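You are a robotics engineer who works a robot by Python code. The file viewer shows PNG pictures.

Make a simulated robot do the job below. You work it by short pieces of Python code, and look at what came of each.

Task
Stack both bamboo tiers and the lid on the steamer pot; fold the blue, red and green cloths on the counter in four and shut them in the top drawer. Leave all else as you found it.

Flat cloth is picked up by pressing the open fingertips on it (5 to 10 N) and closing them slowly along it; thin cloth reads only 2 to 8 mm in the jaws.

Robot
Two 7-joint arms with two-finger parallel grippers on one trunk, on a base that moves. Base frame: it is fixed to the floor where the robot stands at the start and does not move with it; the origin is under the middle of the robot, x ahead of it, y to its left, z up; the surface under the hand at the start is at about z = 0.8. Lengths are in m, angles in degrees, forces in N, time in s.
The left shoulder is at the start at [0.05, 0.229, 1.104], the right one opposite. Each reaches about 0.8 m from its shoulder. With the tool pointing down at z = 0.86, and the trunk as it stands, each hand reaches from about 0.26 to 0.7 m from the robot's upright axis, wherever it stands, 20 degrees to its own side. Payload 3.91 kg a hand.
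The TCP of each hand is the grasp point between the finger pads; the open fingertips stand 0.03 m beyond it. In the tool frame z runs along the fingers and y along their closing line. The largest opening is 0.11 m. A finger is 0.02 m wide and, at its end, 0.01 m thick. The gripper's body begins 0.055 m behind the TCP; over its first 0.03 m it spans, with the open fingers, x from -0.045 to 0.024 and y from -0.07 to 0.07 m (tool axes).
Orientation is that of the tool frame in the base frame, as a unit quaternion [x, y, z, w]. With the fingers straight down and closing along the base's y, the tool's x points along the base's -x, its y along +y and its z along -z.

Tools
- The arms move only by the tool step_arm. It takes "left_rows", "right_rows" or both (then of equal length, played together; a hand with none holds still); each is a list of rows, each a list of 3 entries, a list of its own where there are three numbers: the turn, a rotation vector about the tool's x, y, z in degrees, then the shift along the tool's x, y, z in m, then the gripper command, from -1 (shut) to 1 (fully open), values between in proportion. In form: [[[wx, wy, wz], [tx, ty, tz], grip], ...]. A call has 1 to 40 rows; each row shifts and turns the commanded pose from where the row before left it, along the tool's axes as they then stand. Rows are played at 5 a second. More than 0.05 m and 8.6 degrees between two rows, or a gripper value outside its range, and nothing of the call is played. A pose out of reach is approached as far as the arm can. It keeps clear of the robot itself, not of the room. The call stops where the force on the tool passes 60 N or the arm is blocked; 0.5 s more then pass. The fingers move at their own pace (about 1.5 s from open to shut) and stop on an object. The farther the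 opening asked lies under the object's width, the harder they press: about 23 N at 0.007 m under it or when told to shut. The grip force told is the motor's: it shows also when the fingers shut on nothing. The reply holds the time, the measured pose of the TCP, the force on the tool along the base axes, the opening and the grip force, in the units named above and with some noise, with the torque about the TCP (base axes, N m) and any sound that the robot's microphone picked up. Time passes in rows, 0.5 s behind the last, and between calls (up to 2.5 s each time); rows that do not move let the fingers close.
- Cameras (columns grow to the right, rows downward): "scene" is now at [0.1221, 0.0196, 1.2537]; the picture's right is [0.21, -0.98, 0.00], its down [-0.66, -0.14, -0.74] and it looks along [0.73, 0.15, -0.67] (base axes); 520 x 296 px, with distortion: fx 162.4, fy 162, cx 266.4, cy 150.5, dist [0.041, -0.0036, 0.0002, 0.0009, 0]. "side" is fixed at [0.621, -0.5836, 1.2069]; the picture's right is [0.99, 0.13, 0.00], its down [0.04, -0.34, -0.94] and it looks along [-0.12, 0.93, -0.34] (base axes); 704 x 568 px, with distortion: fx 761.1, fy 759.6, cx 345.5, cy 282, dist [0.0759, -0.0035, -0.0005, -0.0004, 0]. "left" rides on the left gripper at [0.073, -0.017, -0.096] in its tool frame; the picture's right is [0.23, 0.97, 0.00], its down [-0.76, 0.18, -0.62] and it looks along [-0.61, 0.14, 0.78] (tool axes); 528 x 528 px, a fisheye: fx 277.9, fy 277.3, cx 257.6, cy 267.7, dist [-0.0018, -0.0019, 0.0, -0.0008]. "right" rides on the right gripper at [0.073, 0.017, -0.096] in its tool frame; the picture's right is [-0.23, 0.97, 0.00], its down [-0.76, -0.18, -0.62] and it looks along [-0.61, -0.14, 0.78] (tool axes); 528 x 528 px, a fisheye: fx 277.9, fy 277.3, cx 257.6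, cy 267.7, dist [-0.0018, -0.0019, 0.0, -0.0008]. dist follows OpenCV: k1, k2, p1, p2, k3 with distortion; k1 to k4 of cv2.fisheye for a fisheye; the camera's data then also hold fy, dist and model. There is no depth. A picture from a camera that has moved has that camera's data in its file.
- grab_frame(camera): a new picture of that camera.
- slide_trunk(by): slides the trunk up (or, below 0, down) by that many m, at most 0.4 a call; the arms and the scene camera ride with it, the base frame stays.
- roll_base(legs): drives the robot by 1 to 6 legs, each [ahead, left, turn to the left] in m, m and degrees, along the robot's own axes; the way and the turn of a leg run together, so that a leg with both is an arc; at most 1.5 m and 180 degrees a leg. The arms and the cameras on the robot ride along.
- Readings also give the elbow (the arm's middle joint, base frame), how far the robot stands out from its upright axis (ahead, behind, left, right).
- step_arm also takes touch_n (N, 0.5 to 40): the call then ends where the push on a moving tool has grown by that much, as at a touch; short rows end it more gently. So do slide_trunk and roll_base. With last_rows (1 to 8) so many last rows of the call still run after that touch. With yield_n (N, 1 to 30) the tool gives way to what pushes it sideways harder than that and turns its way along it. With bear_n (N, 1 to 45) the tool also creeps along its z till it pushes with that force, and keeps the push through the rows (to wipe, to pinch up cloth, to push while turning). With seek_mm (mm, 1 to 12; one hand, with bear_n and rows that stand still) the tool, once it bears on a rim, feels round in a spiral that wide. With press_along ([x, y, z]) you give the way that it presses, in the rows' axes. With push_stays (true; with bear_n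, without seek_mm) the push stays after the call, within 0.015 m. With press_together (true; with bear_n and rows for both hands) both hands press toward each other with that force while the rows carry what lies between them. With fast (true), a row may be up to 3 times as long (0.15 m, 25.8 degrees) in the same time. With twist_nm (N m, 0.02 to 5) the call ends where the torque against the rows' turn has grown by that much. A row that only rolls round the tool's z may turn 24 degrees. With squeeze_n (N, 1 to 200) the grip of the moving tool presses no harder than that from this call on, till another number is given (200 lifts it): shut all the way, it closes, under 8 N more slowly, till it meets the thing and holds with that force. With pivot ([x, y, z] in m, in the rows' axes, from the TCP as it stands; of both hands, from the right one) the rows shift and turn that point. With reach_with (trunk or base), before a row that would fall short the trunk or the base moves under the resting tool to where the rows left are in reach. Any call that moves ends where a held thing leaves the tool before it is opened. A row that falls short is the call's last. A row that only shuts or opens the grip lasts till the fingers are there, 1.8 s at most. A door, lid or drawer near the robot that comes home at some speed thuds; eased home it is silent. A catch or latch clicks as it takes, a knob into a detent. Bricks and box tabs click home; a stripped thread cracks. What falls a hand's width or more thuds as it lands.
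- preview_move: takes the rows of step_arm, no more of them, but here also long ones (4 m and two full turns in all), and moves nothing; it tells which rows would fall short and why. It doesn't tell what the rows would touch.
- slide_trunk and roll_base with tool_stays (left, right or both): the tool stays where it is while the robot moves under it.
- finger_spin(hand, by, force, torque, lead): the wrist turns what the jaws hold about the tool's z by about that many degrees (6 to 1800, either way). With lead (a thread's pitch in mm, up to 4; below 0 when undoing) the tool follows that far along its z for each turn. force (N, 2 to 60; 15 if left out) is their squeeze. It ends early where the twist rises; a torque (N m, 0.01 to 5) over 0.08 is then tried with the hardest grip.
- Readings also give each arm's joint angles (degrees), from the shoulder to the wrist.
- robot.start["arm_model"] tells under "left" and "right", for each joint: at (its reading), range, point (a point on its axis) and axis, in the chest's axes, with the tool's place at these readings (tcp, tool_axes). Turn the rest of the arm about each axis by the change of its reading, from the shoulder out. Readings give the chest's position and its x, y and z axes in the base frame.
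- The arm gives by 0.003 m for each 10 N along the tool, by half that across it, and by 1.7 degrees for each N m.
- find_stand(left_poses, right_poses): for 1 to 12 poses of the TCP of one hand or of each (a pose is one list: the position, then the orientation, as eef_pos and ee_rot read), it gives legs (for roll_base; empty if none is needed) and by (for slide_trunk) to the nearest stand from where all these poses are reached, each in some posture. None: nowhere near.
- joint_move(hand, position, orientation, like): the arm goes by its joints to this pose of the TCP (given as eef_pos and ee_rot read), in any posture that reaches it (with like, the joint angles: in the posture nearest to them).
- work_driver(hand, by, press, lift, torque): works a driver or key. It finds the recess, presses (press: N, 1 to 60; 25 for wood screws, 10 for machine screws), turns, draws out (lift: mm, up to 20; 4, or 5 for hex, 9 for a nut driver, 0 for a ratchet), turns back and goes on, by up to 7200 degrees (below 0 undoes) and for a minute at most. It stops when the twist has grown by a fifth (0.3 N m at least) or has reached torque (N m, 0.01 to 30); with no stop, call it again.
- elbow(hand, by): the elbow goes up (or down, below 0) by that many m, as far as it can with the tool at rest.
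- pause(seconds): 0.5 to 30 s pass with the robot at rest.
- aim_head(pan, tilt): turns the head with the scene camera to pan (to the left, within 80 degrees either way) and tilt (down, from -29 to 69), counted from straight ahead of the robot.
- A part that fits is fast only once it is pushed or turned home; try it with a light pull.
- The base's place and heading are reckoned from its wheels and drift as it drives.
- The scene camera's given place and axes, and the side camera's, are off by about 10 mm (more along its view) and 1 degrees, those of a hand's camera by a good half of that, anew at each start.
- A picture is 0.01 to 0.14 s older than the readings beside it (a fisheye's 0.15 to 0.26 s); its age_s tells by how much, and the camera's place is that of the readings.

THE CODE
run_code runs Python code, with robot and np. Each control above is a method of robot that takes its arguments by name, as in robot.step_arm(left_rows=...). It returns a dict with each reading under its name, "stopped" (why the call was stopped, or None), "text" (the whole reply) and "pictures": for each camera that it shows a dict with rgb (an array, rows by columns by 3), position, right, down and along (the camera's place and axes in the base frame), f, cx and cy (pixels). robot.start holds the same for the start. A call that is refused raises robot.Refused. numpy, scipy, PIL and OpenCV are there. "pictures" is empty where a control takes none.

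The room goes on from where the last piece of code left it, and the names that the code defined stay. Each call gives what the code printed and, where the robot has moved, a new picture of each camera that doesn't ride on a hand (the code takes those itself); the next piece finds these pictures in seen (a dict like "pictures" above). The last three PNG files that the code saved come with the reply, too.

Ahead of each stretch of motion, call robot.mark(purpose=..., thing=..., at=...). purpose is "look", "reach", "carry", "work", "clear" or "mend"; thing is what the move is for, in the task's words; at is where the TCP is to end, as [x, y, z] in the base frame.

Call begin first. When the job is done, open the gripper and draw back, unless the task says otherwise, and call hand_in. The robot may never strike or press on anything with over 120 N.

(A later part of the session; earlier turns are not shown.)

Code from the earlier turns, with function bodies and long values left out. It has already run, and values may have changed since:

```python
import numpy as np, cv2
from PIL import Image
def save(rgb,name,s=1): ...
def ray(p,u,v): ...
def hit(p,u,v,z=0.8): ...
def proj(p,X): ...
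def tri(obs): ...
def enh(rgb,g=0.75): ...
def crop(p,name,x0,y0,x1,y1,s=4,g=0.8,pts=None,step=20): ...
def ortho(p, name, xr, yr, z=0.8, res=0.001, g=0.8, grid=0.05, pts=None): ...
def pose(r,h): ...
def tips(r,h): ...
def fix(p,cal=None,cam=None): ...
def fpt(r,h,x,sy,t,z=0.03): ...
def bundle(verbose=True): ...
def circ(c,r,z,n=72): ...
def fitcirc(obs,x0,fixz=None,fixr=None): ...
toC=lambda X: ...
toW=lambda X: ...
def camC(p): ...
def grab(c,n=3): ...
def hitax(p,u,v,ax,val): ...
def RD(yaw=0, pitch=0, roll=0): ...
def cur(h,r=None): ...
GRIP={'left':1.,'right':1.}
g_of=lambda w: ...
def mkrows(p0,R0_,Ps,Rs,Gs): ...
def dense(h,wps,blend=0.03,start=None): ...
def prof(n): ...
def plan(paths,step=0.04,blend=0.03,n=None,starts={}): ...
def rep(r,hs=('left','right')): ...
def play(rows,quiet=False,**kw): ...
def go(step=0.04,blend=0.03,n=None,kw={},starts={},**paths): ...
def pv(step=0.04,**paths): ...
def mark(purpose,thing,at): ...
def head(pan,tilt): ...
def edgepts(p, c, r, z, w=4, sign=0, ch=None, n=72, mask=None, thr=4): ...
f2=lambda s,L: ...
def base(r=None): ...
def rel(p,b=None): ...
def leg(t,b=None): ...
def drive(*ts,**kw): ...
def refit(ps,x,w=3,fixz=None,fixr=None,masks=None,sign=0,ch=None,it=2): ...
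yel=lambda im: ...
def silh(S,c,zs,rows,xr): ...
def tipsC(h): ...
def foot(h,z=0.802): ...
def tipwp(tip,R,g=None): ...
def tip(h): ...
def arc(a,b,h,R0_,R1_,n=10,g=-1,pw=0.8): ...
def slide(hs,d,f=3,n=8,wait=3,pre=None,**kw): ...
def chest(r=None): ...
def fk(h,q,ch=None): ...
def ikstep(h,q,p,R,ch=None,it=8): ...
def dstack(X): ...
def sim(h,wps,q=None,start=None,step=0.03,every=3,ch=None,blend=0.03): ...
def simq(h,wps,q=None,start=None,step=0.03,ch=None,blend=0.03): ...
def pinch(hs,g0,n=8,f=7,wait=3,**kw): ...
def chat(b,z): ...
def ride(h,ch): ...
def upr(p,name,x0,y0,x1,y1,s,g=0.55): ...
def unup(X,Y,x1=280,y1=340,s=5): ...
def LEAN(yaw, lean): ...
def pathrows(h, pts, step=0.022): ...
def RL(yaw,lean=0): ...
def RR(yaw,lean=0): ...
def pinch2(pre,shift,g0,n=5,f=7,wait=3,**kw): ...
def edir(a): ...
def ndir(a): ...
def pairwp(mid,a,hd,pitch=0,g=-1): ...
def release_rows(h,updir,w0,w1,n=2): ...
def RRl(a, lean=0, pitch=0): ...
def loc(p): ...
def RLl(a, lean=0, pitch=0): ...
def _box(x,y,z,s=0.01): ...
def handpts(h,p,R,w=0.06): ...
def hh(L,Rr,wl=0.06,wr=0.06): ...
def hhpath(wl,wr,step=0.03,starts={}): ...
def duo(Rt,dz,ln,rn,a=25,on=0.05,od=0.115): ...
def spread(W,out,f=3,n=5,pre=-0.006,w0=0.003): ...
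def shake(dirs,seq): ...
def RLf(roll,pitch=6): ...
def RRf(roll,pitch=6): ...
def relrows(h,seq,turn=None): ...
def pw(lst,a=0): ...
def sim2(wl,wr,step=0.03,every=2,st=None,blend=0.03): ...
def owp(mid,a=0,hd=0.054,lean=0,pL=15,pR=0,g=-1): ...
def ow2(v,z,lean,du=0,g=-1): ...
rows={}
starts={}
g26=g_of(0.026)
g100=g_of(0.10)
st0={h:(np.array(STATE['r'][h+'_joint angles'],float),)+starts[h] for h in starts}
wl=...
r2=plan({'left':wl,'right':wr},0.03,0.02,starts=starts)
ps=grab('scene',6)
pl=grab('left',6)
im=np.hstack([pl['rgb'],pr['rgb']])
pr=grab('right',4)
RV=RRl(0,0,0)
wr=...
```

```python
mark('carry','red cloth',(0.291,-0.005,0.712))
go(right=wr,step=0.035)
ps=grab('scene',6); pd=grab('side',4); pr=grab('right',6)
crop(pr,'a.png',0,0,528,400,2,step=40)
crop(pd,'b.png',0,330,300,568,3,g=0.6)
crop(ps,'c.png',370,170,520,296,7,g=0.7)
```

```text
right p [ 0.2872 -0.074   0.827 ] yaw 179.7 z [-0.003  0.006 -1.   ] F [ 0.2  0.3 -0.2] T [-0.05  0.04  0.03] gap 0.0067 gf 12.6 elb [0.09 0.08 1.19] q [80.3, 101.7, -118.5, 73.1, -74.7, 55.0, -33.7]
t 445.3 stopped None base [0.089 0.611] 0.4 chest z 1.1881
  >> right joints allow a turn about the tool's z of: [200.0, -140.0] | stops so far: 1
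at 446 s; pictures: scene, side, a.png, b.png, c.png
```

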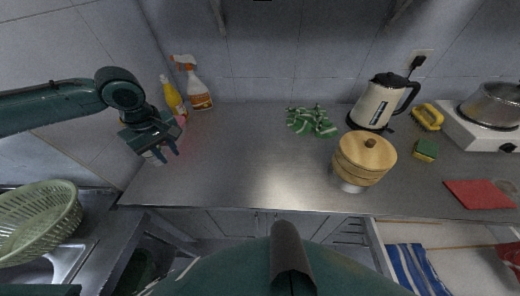

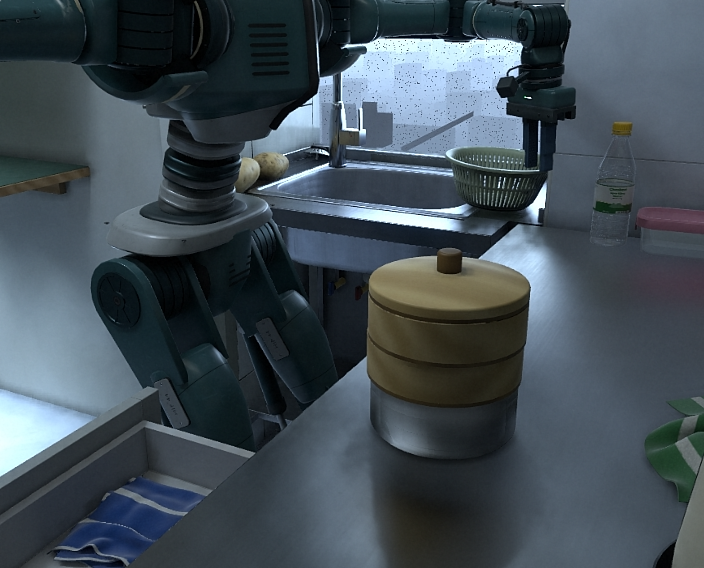

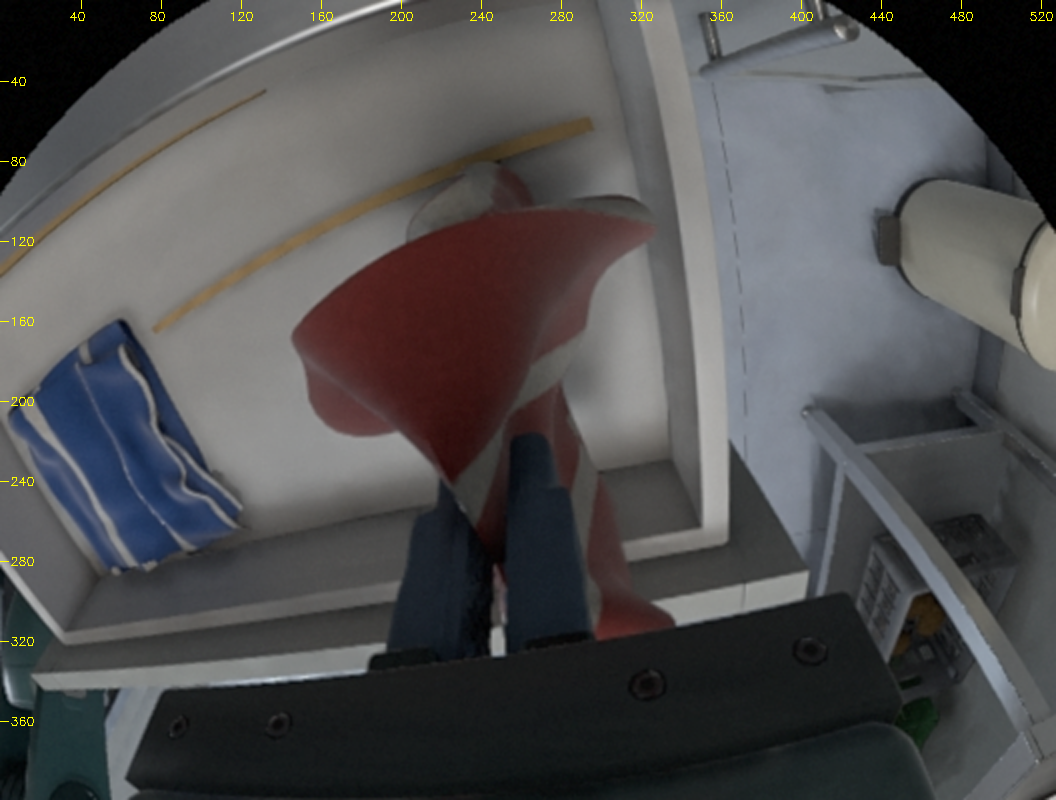

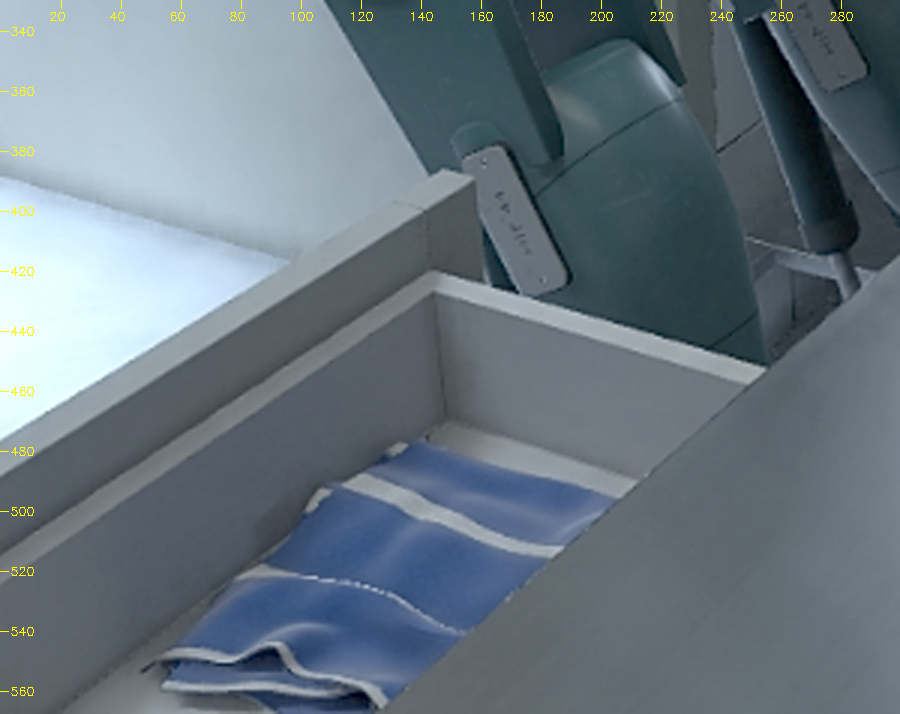

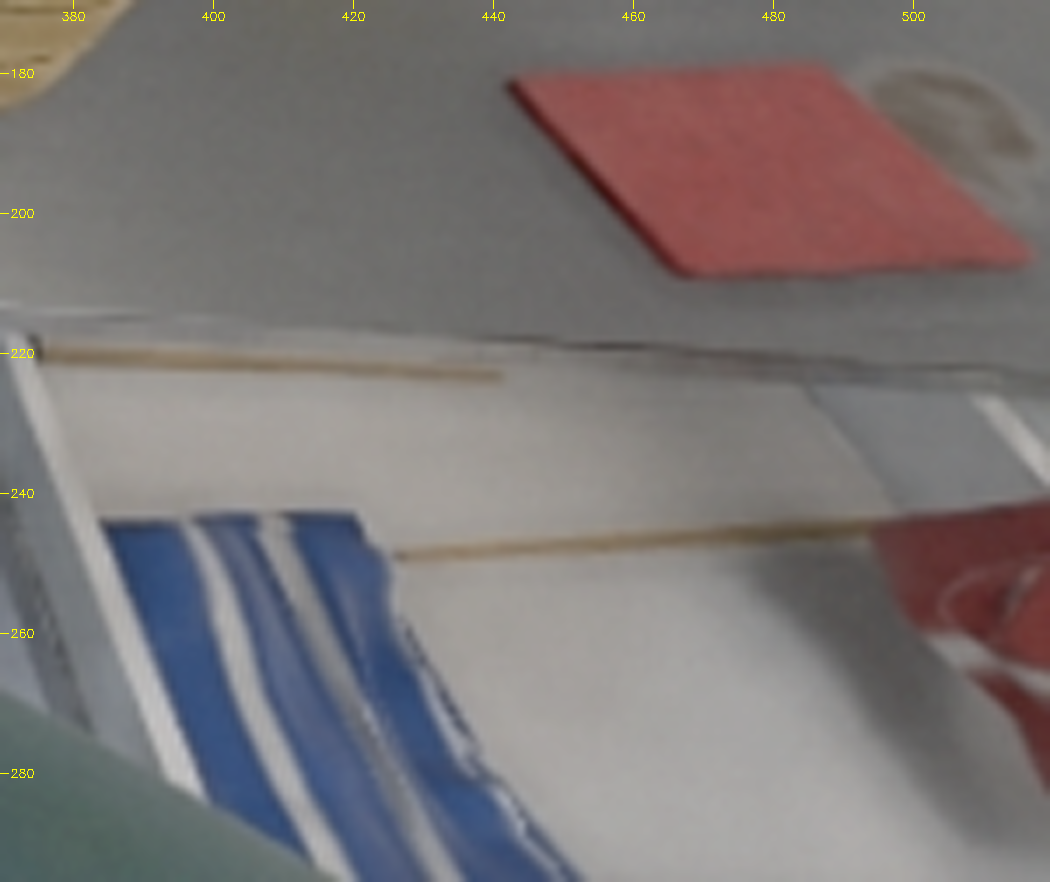

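```python
wr=[tipwp((0.292,-0.078,0.765),RV,-1),tipwp((0.292,-0.055,0.737),RV,-1),tipwp((0.292,-0.02,0.72),RV,-1),tipwp((0.292,0.014,0.714),RV,-1),tipwp((0.292,0.006,0.70),RV,-1),tipwp((0.292,-0.004,0.692),RV,-1)]
go(right=wr,step=0.016,blend=0.008)
ps=grab('scene',6); pd=grab('side',4); pr=grab('right',6)
crop(pr,'a.png',0,0,528,400,2,step=40)
crop(ps,'c.png',370,170,520,296,7,g=0.7)
```

```text
right p [ 0.2917 -0.0044  0.7233] yaw -179.9 z [-0.006 -0.003 -1.   ] F [-0.3  1.4  3.6] T [-0.03  0.04  0.03] gap 0.0067 gf 13.2 elb [0.15 0.08 1.17] q [68.3, 88.7, -130.1, 77.2, -69.0, 30.7, -23.3]
t 449.0 stopped None base [0.089 0.611] 0.4 chest z 1.1881
  >> right joints allow a turn about the tool's z of: [190.0, -150.0] | stops so far: 1
at 449 s; pictures: scene, side, a.png, c.png
```

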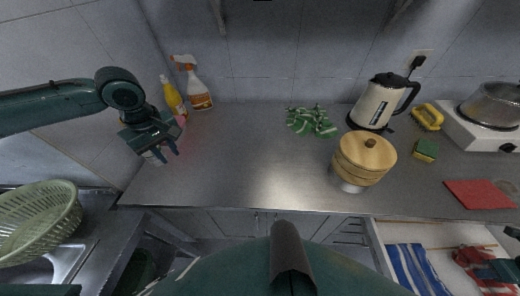

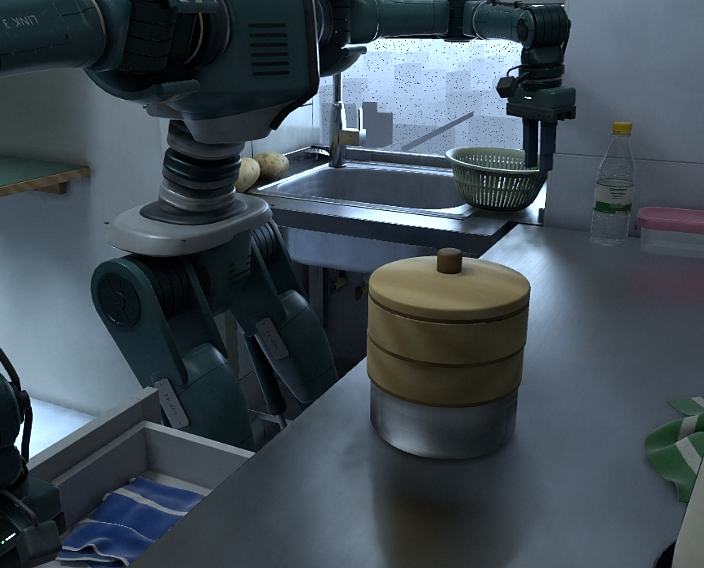

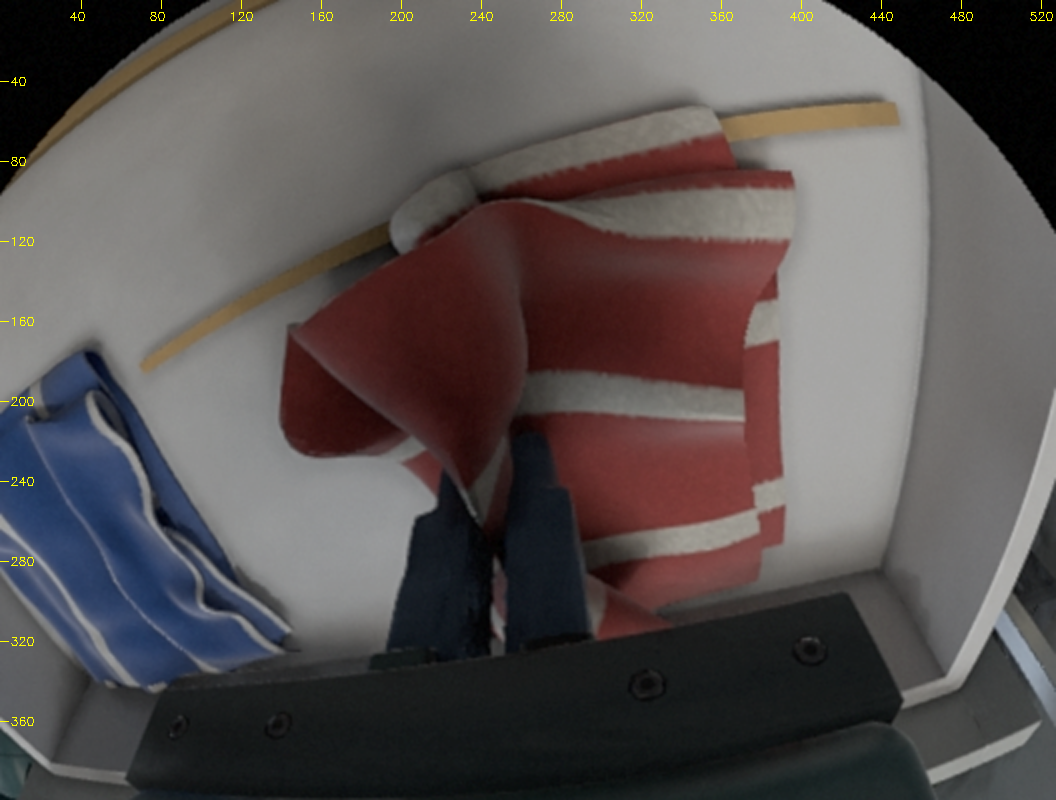

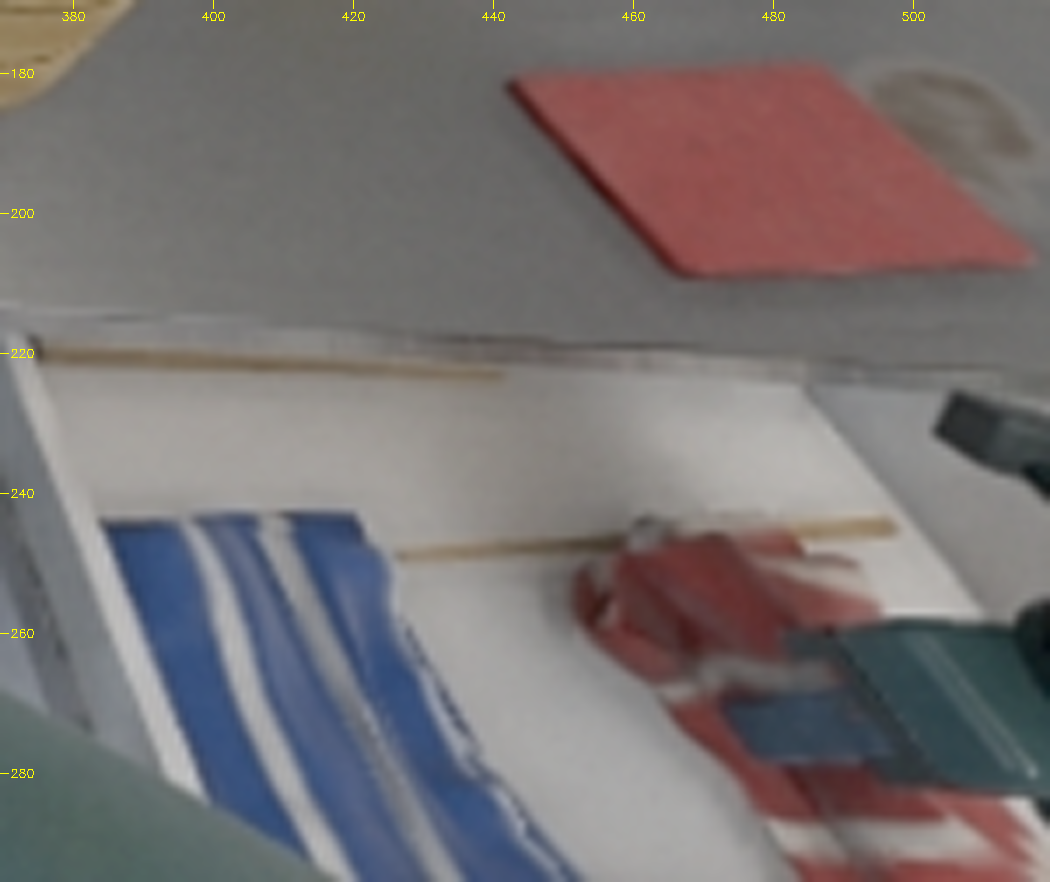

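```python
pr=grab('right',10); ps=grab('scene',16)
crop(pr,'a.png',120,140,300,340,5,g=0.7,step=20)
crop(ps,'b.png',440,235,520,296,13,g=0.7,step=10,pts=np.array([[u,v,0.677] for u in np.arange(0.22,0.37,0.02) for v in (-0.004,0.016,0.036)]))
for px in [(200,231),(141,210),(146,163),(195,116)]: print(px,[np.round(hit(pr,*px,z),3) for z in (0.68,0.695,0.71)])
```

```text
(200, 231) [array([0.295, 0.028, 0.68 ]), array([0.303, 0.023, 0.695]), array([0.311, 0.017, 0.71 ])]
(141, 210) [array([0.318, 0.059, 0.68 ]), array([0.324, 0.05 , 0.695]), array([0.33 , 0.042, 0.71 ])]
(146, 163) [array([0.345, 0.044, 0.68 ]), array([0.348, 0.037, 0.695]), array([0.351, 0.03 , 0.71 ])]
(195, 116) [array([0.361, 0.009, 0.68 ]), array([0.362, 0.006, 0.695]), array([0.363, 0.002, 0.71 ])]
at 449 s; pictures: a.png, b.png
```

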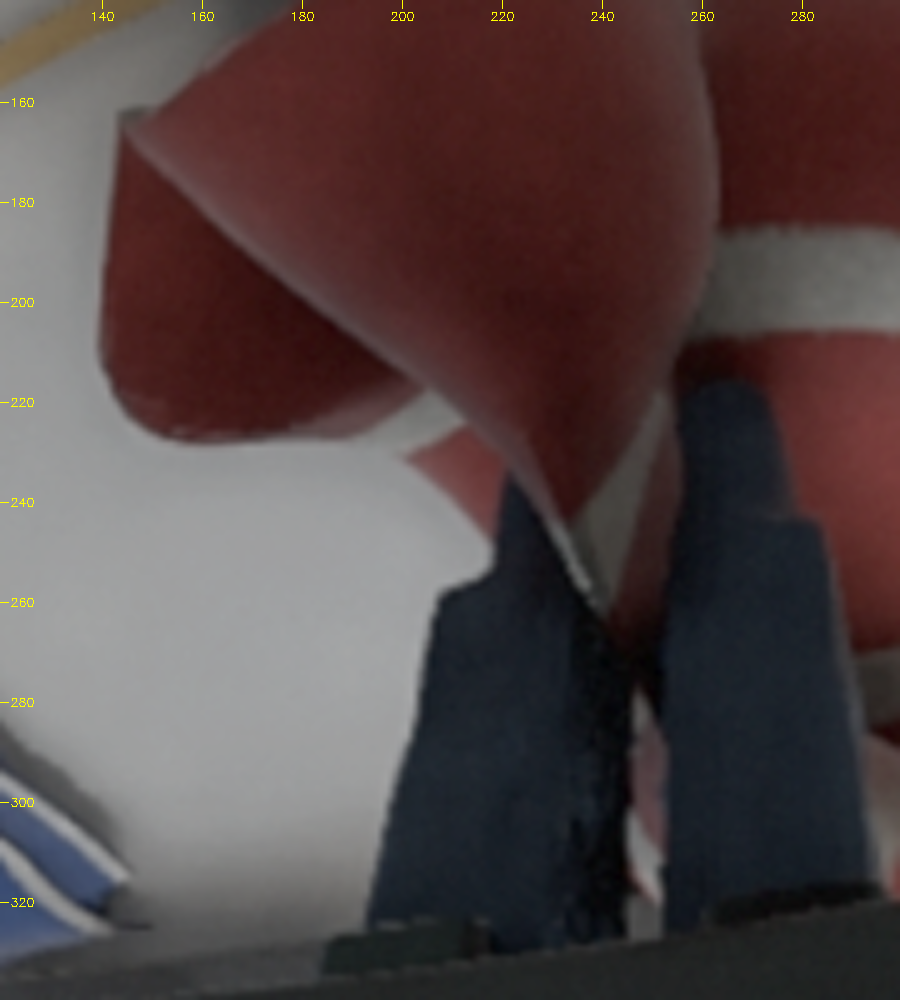

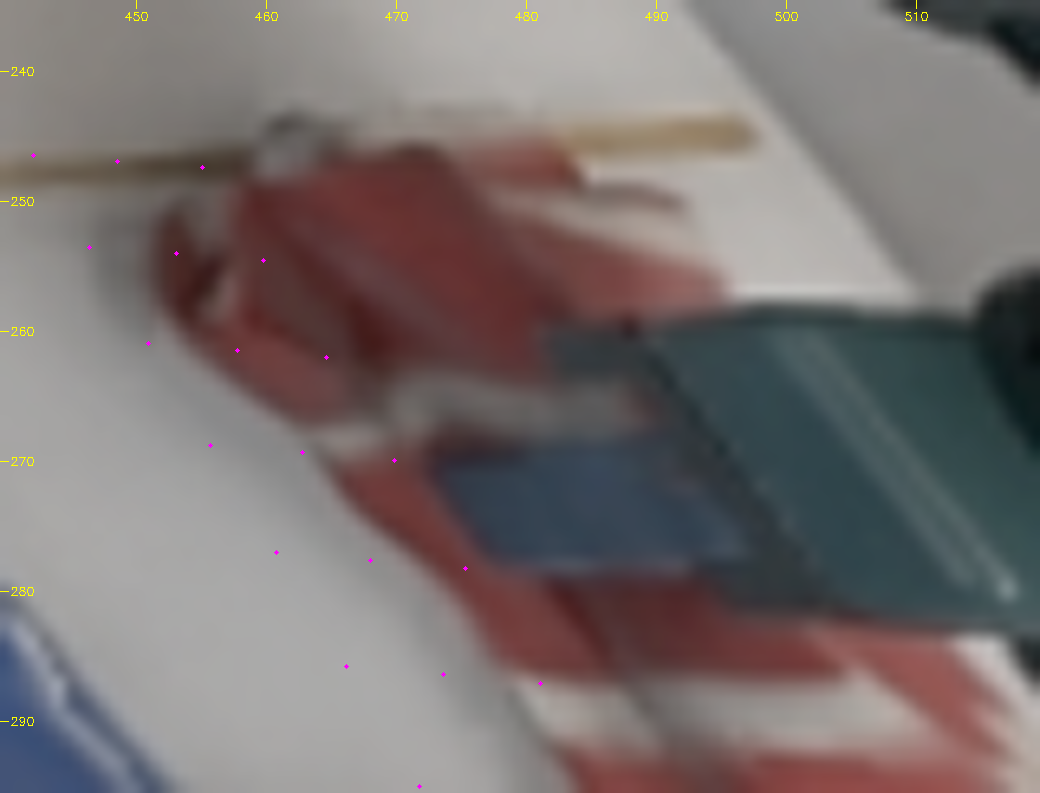

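```python
wr=[tipwp((0.292,0.004,0.712),RRl(0,12,0),-1),tipwp((0.292,0.024,0.724),RRl(0,32,0),-1)]
r=pv(right=wr,step=0.02)
mark('mend','red cloth',wr[-1][0])
go(right=wr,step=0.02,blend=0.008)
pr=grab('right',6); ps=grab('scene',12)
crop(pr,'a.png',0,0,528,400,2,step=40)
crop(ps,'b.png',420,225,520,296,11,g=0.7,step=10,pts=np.array([[u,v,0.677] for u in np.arange(0.22,0.37,0.02) for v in (0.024,0.044)]))
```

```text
12 rows: every row is in reach
right p [0.2928 0.0087 0.7485] yaw -179.9 z [ 0.004  0.532 -0.847] F [ 1.7 -0.   0.2] T [-0.12  0.24  0.12] gap 0.0067 gf 12.8 elb [0.2  0.09 1.13] q [54.3, 78.2, -127.0, 47.6, -11.7, 68.0, -69.7]
t 451.8 stopped None base [0.089 0.611] 0.4 chest z 1.1881
  >> right joints allow a turn about the tool's z of: [240.0, -100.0] | stops so far: 1
at 452 s; pictures: scene, side, a.png, b.png
```

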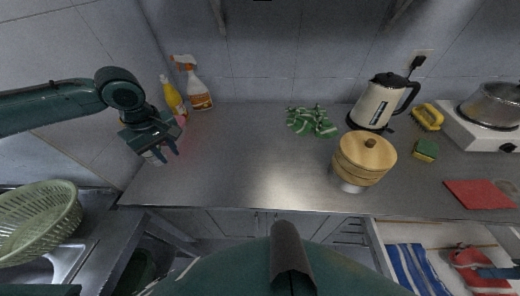

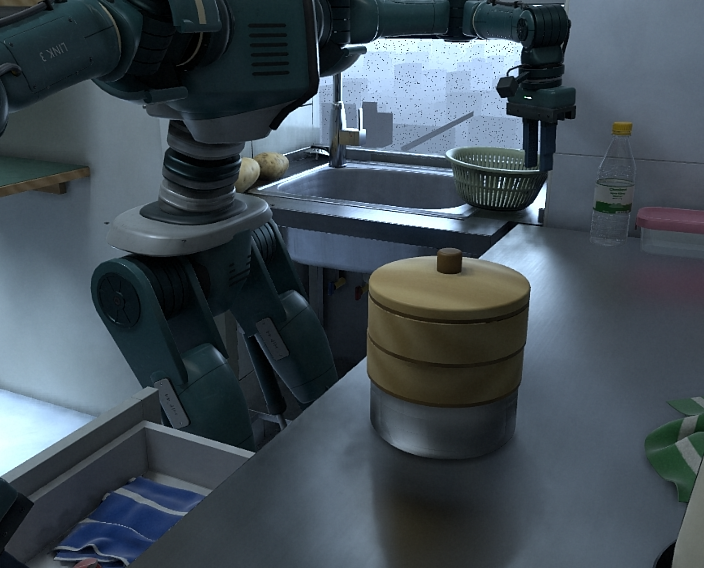

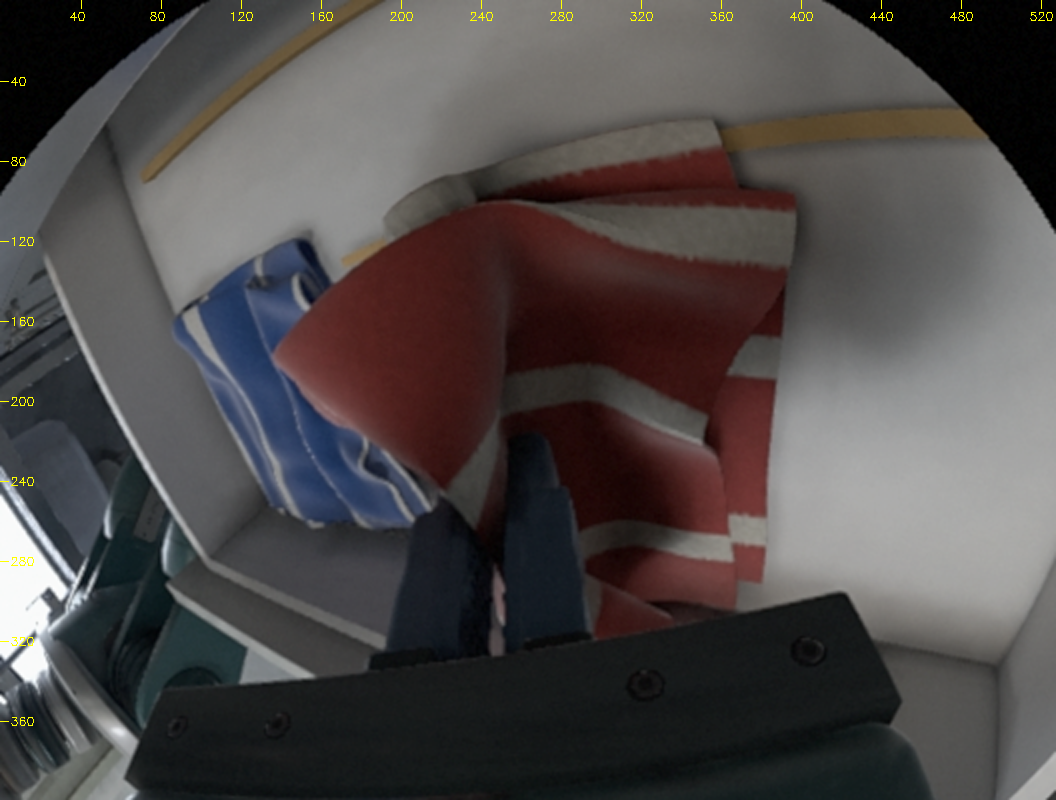

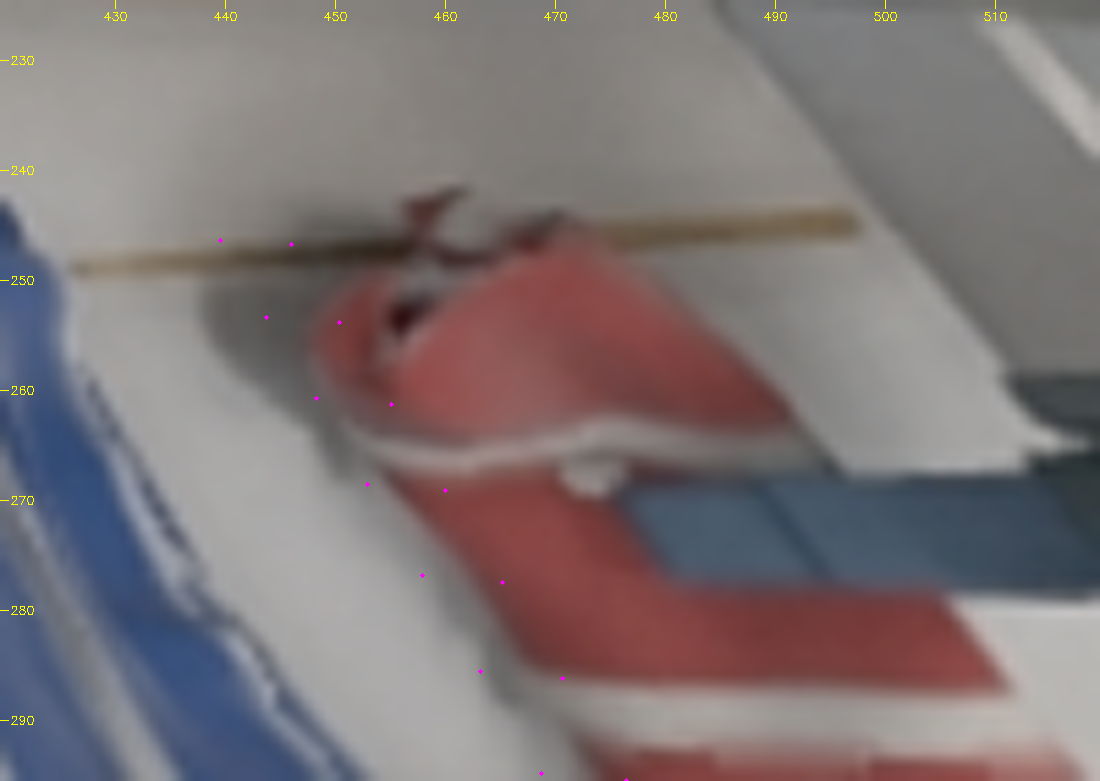

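```python
wr=[tipwp((0.292,0.012,0.712),RRl(0,32,0),-1),tipwp((0.292,-0.005,0.702),RRl(0,26,0),-1),tipwp((0.292,-0.014,0.696),RRl(0,10,0),-1),tipwp((0.292,-0.014,0.692),RRl(0,0,0),-1)]
mark('carry','red cloth',wr[-1][0])
go(right=wr,step=0.014,blend=0.006)
pr=grab('right',6); ps=grab('scene',12)
crop(pr,'a.png',0,0,528,400,2,step=40)
crop(ps,'b.png',420,225,520,296,11,g=0.7,step=10,pts=np.array([[u,v,0.677] for u in np.arange(0.22,0.37,0.02) for v in (-0.014,0.026)]))
```

```text
right p [ 0.2924 -0.0147  0.7255] yaw -180.0 z [ 0.006 -0.001 -1.   ] F [-0.1  0.5  7.6] T [0.05 0.04 0.02] gap 0.007 gf 14.7 elb [0.15 0.08 1.17] q [62.4, 88.8, -124.3, 75.0, -64.6, 31.1, -28.1]
t 455.3 stopped None base [0.089 0.611] 0.4 chest z 1.1872
  >> right joints allow a turn about the tool's z of: [200.0, -140.0] | stops so far: 1
at 455 s; pictures: scene, side, a.png, b.png
```

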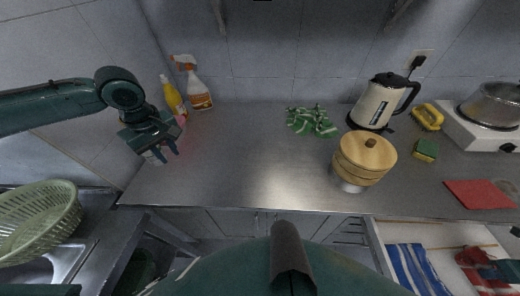

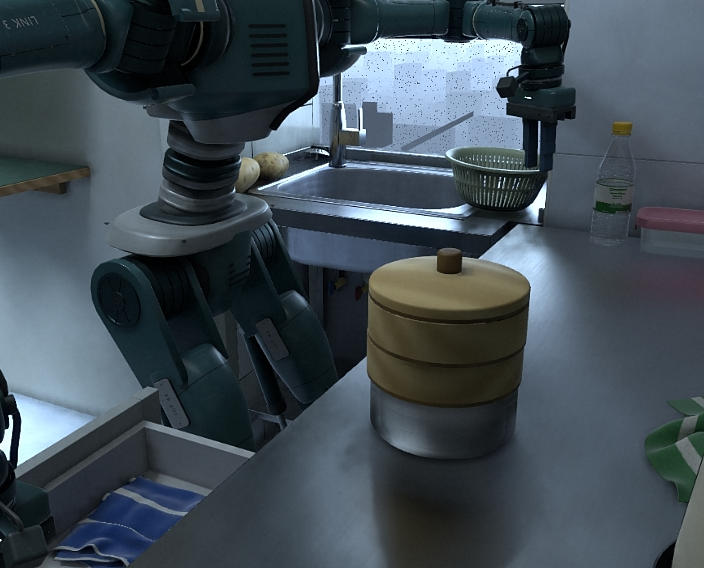

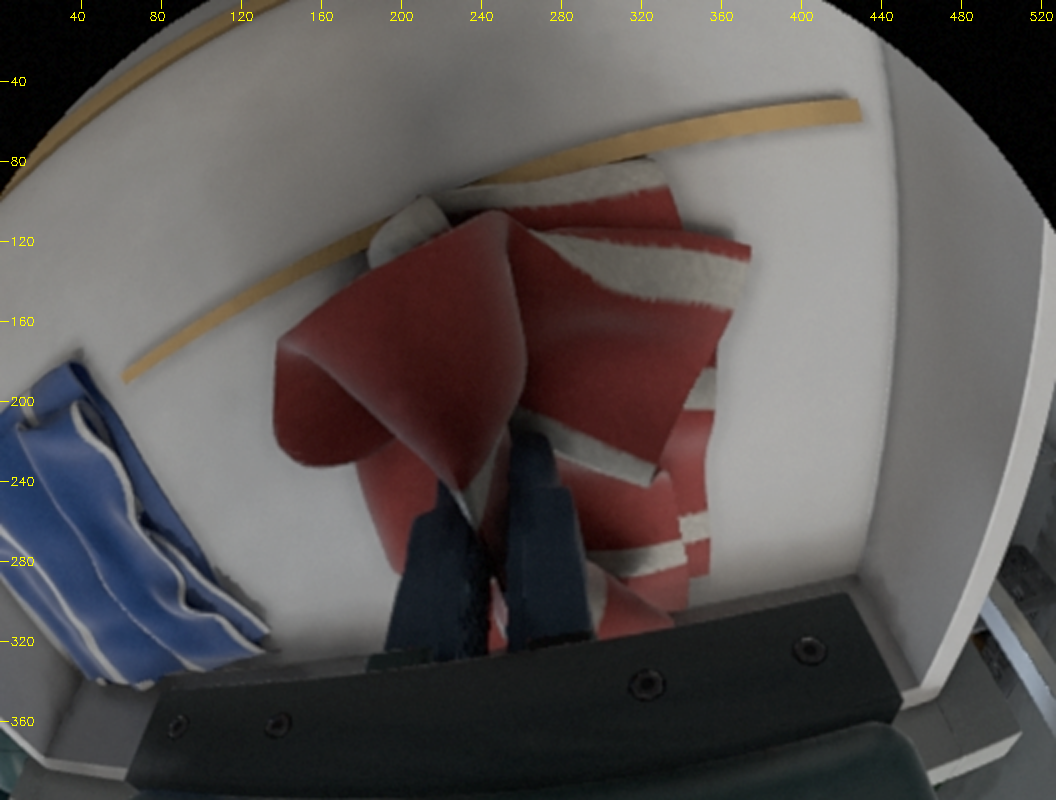

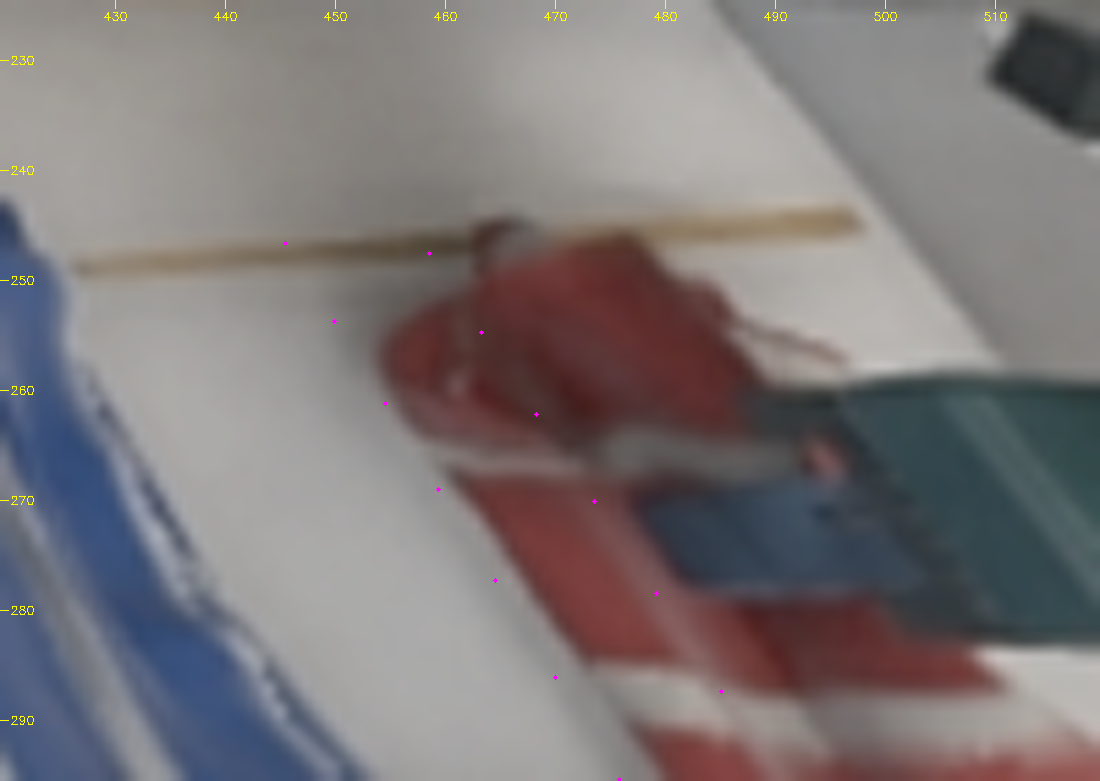

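```python
wr=[tipwp((0.292,-0.006,0.6995),RV,-1),tipwp((0.292,0.006,0.695),RV,-1),tipwp((0.292,0.013,0.688),RV,-1)]
go(right=wr,step=0.008,blend=0.004)
pr=grab('right',6); ps=grab('scene',12)
crop(pr,'a.png',0,0,528,400,2,step=40)
crop(ps,'b.png',420,225,520,296,11,g=0.7,step=10,pts=np.array([[u,v,0.677] for u in np.arange(0.22,0.37,0.02) for v in (0.013,0.053)]))
```

```text
right p [0.291  0.012  0.7154] yaw 179.9 z [ 0.001 -0.004 -1.   ] F [-0.1 -0.8  4. ] T [-0.07 -0.06  0.  ] gap 0.0067 gf 13.1 elb [0.15 0.08 1.17] q [61.6, 88.6, -124.2, 80.4, -74.1, 28.6, -17.1]
t 457.0 stopped None base [0.089 0.611] 0.4 chest z 1.1872
  >> right joints allow a turn about the tool's z of: [190.0, -150.0] | stops so far: 1
at 457 s; pictures: scene, side, a.png, b.png
```

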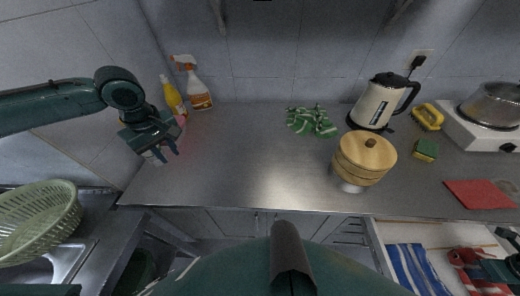

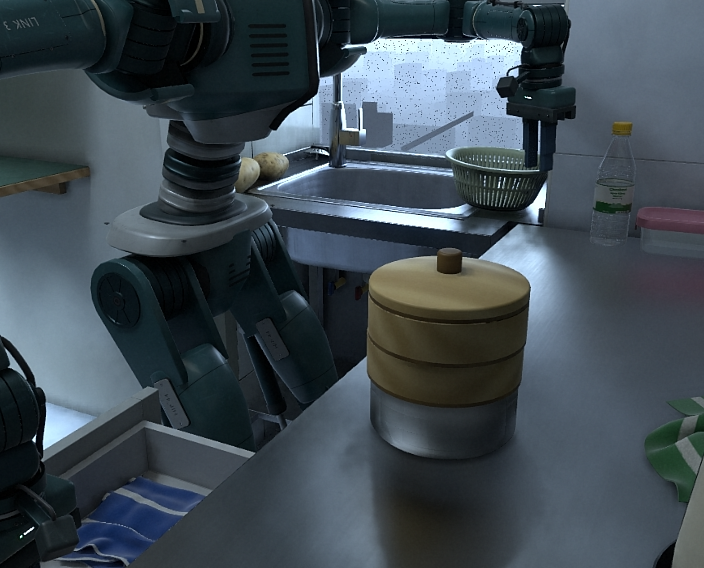

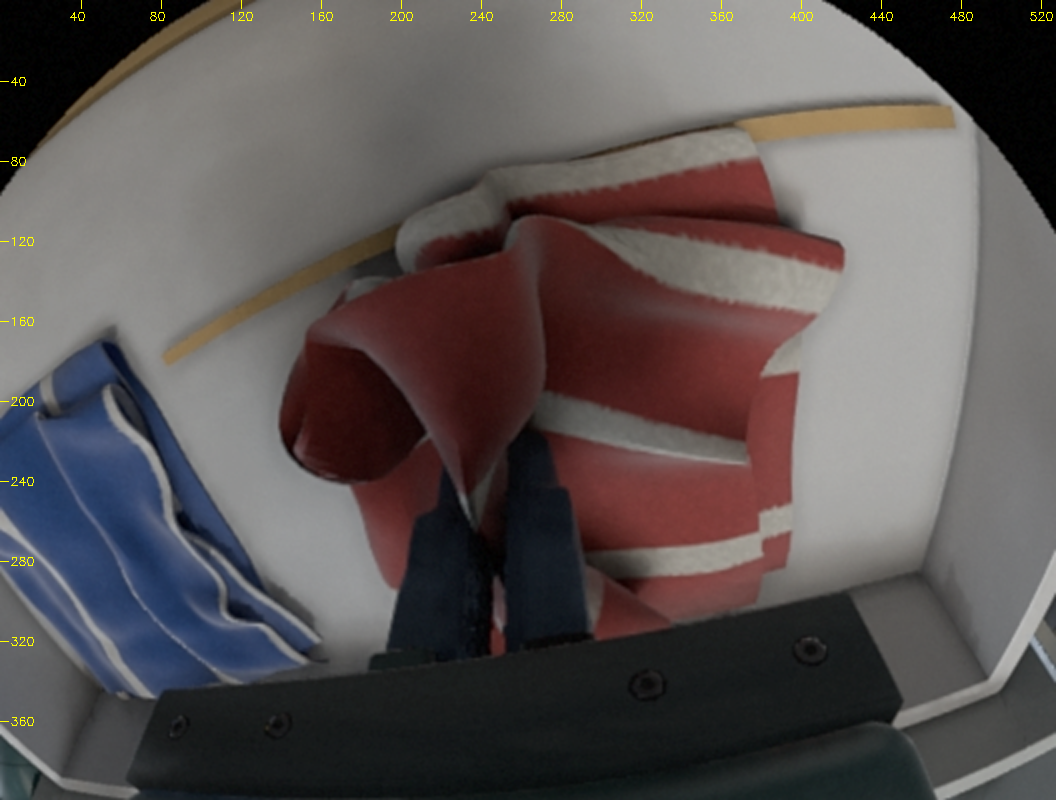

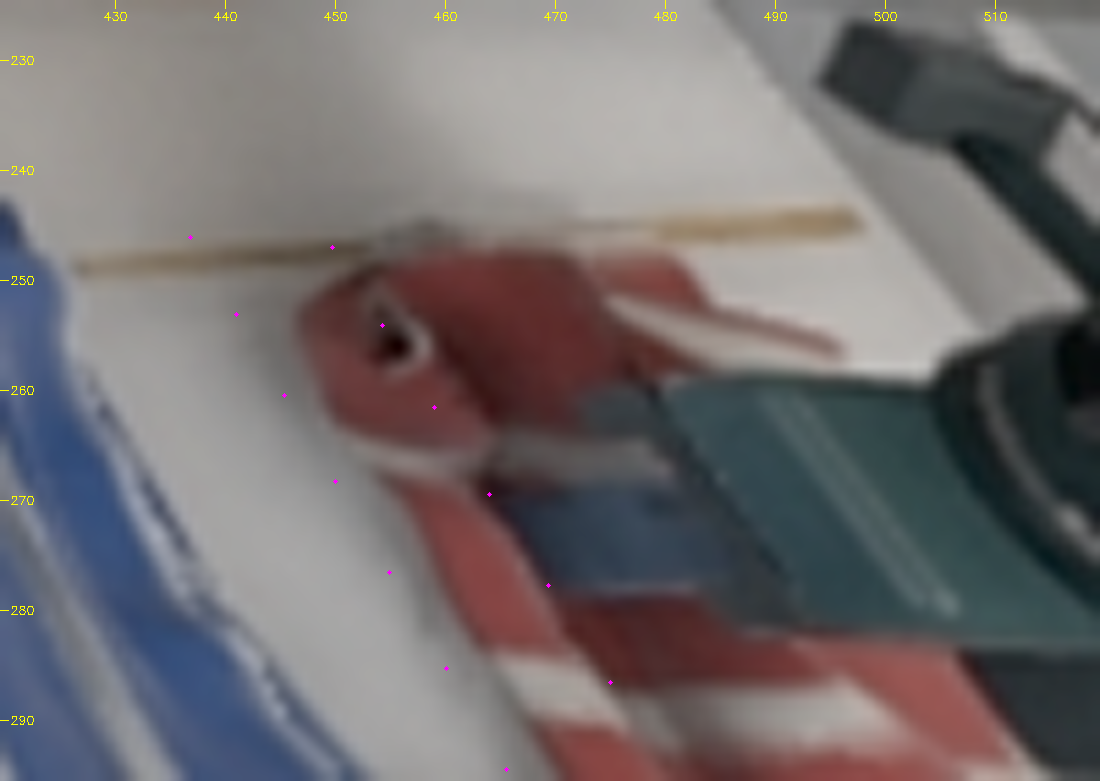

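```python
mark('work','red cloth',(0.291,0.0,0.713))
r=spread({'right':0.099},{'right':[0,-0.26,0]},f=4,n=7,pre=-0.0005,w0=0.006)
pr=grab('right',6); ps=grab('scene',12)
crop(pr,'a.png',0,0,528,400,2,step=40)
crop(ps,'b.png',420,225,520,296,11,g=0.7,step=10)
```

```text
right p [0.2905 0.0012 0.7148] yaw 179.8 z [-0.002 -0.    -1.   ] F [0.1 0.4 2.7] T [-0.01  0.04  0.02] gap 0.0984 gf 0.0 elb [0.16 0.08 1.16] q [60.7, 87.9, -124.0, 77.4, -68.7, 29.0, -22.4]
t 459.4 stopped None base [0.089 0.611] 0.4 chest z 1.1872
  >> right joints allow a turn about the tool's z of: [190.0, -150.0] | stops so far: 1
at 459 s; pictures: scene, side, a.png, b.png
```

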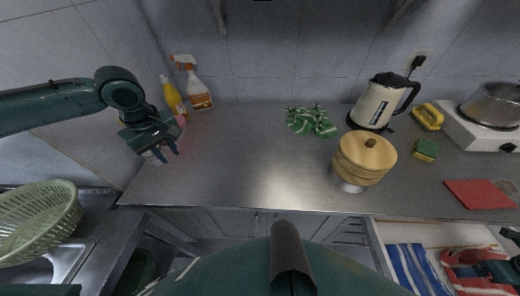

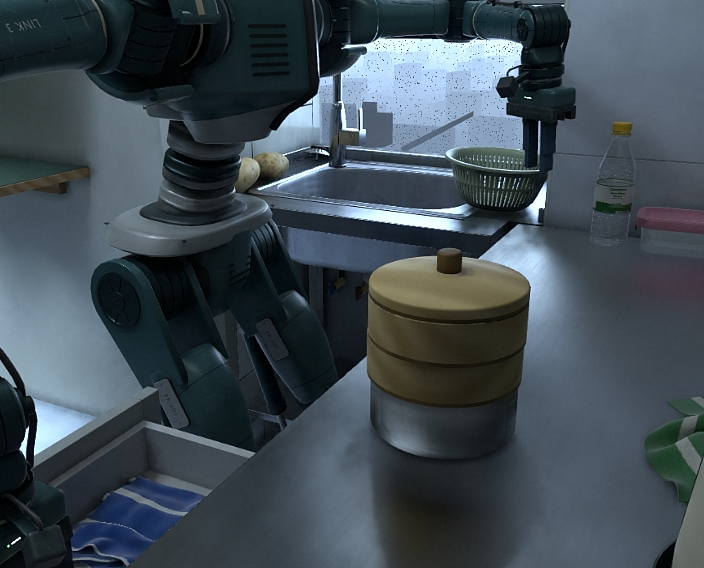

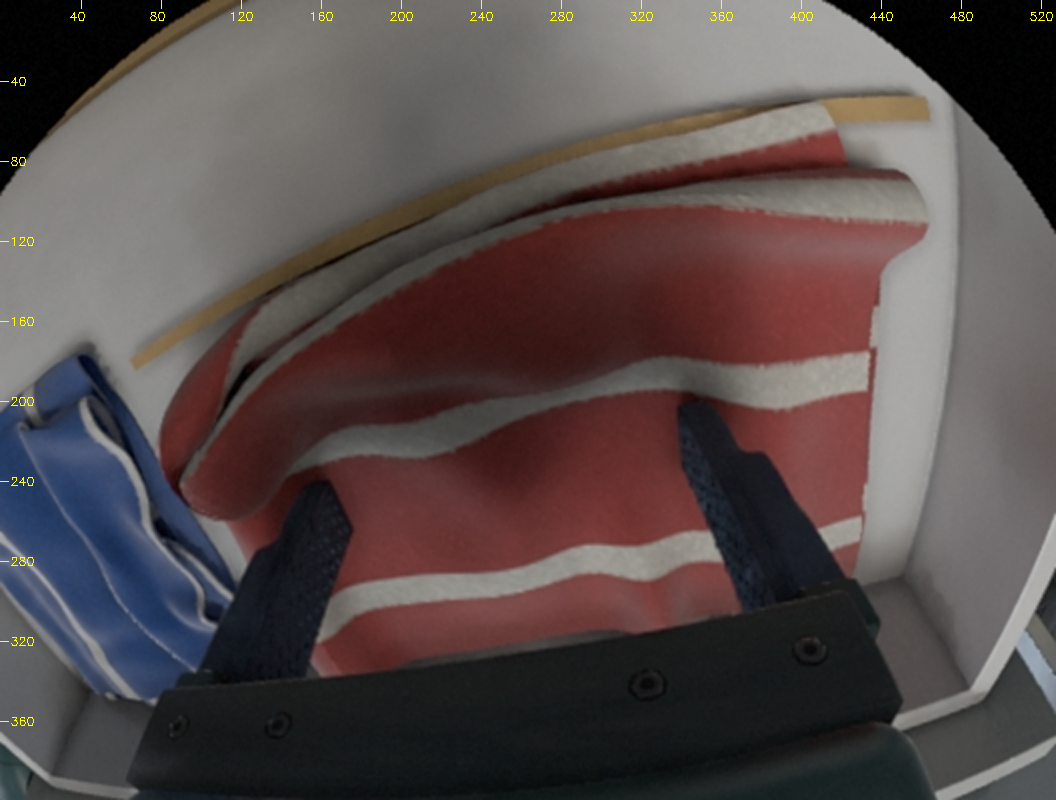

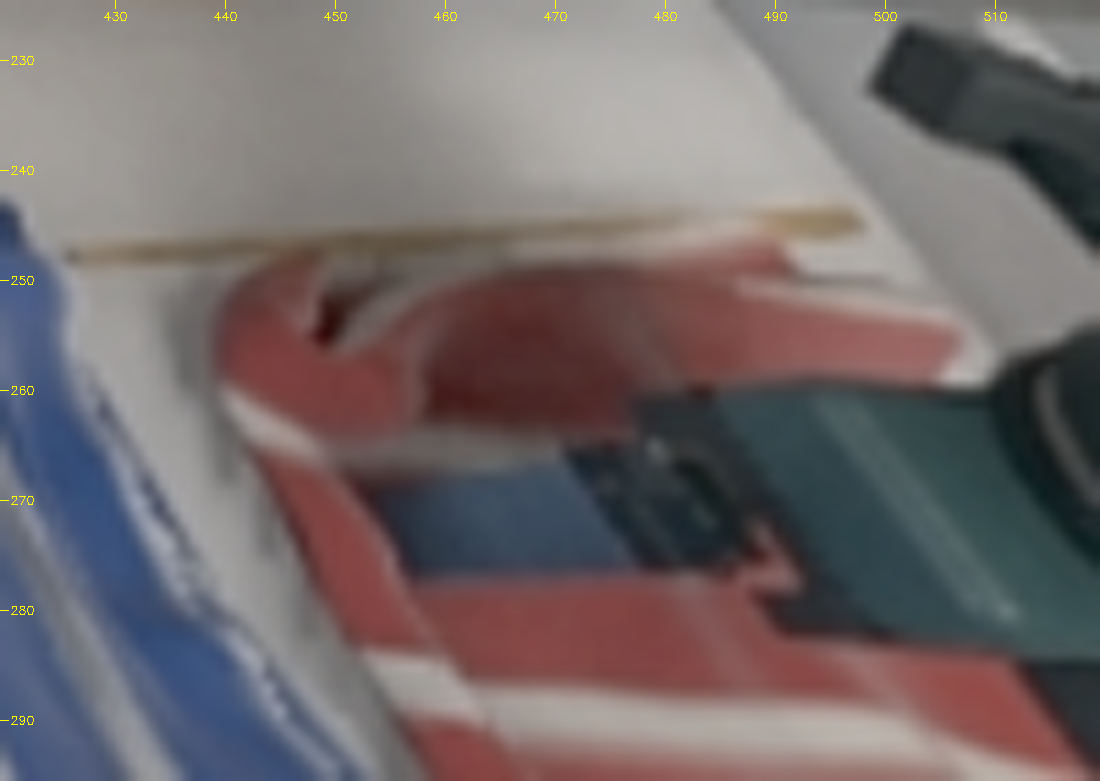

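```python
mark('clear','red cloth',(0.293,0.0,0.79))
go(right=[tipwp((0.293,0.0,0.76),RV,GRIP['right'])],step=0.025)
pr=grab('right',6); ps=grab('scene',12); pd=grab('side',4)
crop(pr,'a.png',0,0,528,400,2,step=40)
crop(ps,'b.png',420,225,520,296,11,g=0.7,step=10)
ortho(pr,'c.png',(0.18,0.44),(-0.17,0.15),0.683,0.0004); prR1=pr; psR1=ps
```

```text
right p [0.293  0.     0.7892] yaw -179.6 z [-0.003 -0.007 -1.   ] F [0.2 0.5 0.1] T [-0.08  0.04  0.02] gap 0.0984 gf 0.0 elb [0.1  0.08 1.2 ] q [65.1, 100.7, -112.8, 88.8, -82.8, 43.1, -16.0]
t 460.8 stopped None base [0.089 0.611] 0.4 chest z 1.1873
  >> right joints allow a turn about the tool's z of: [190.0, -150.0] | stops so far: 1
at 461 s; pictures: scene, side, a.png, b.png, c.png
```

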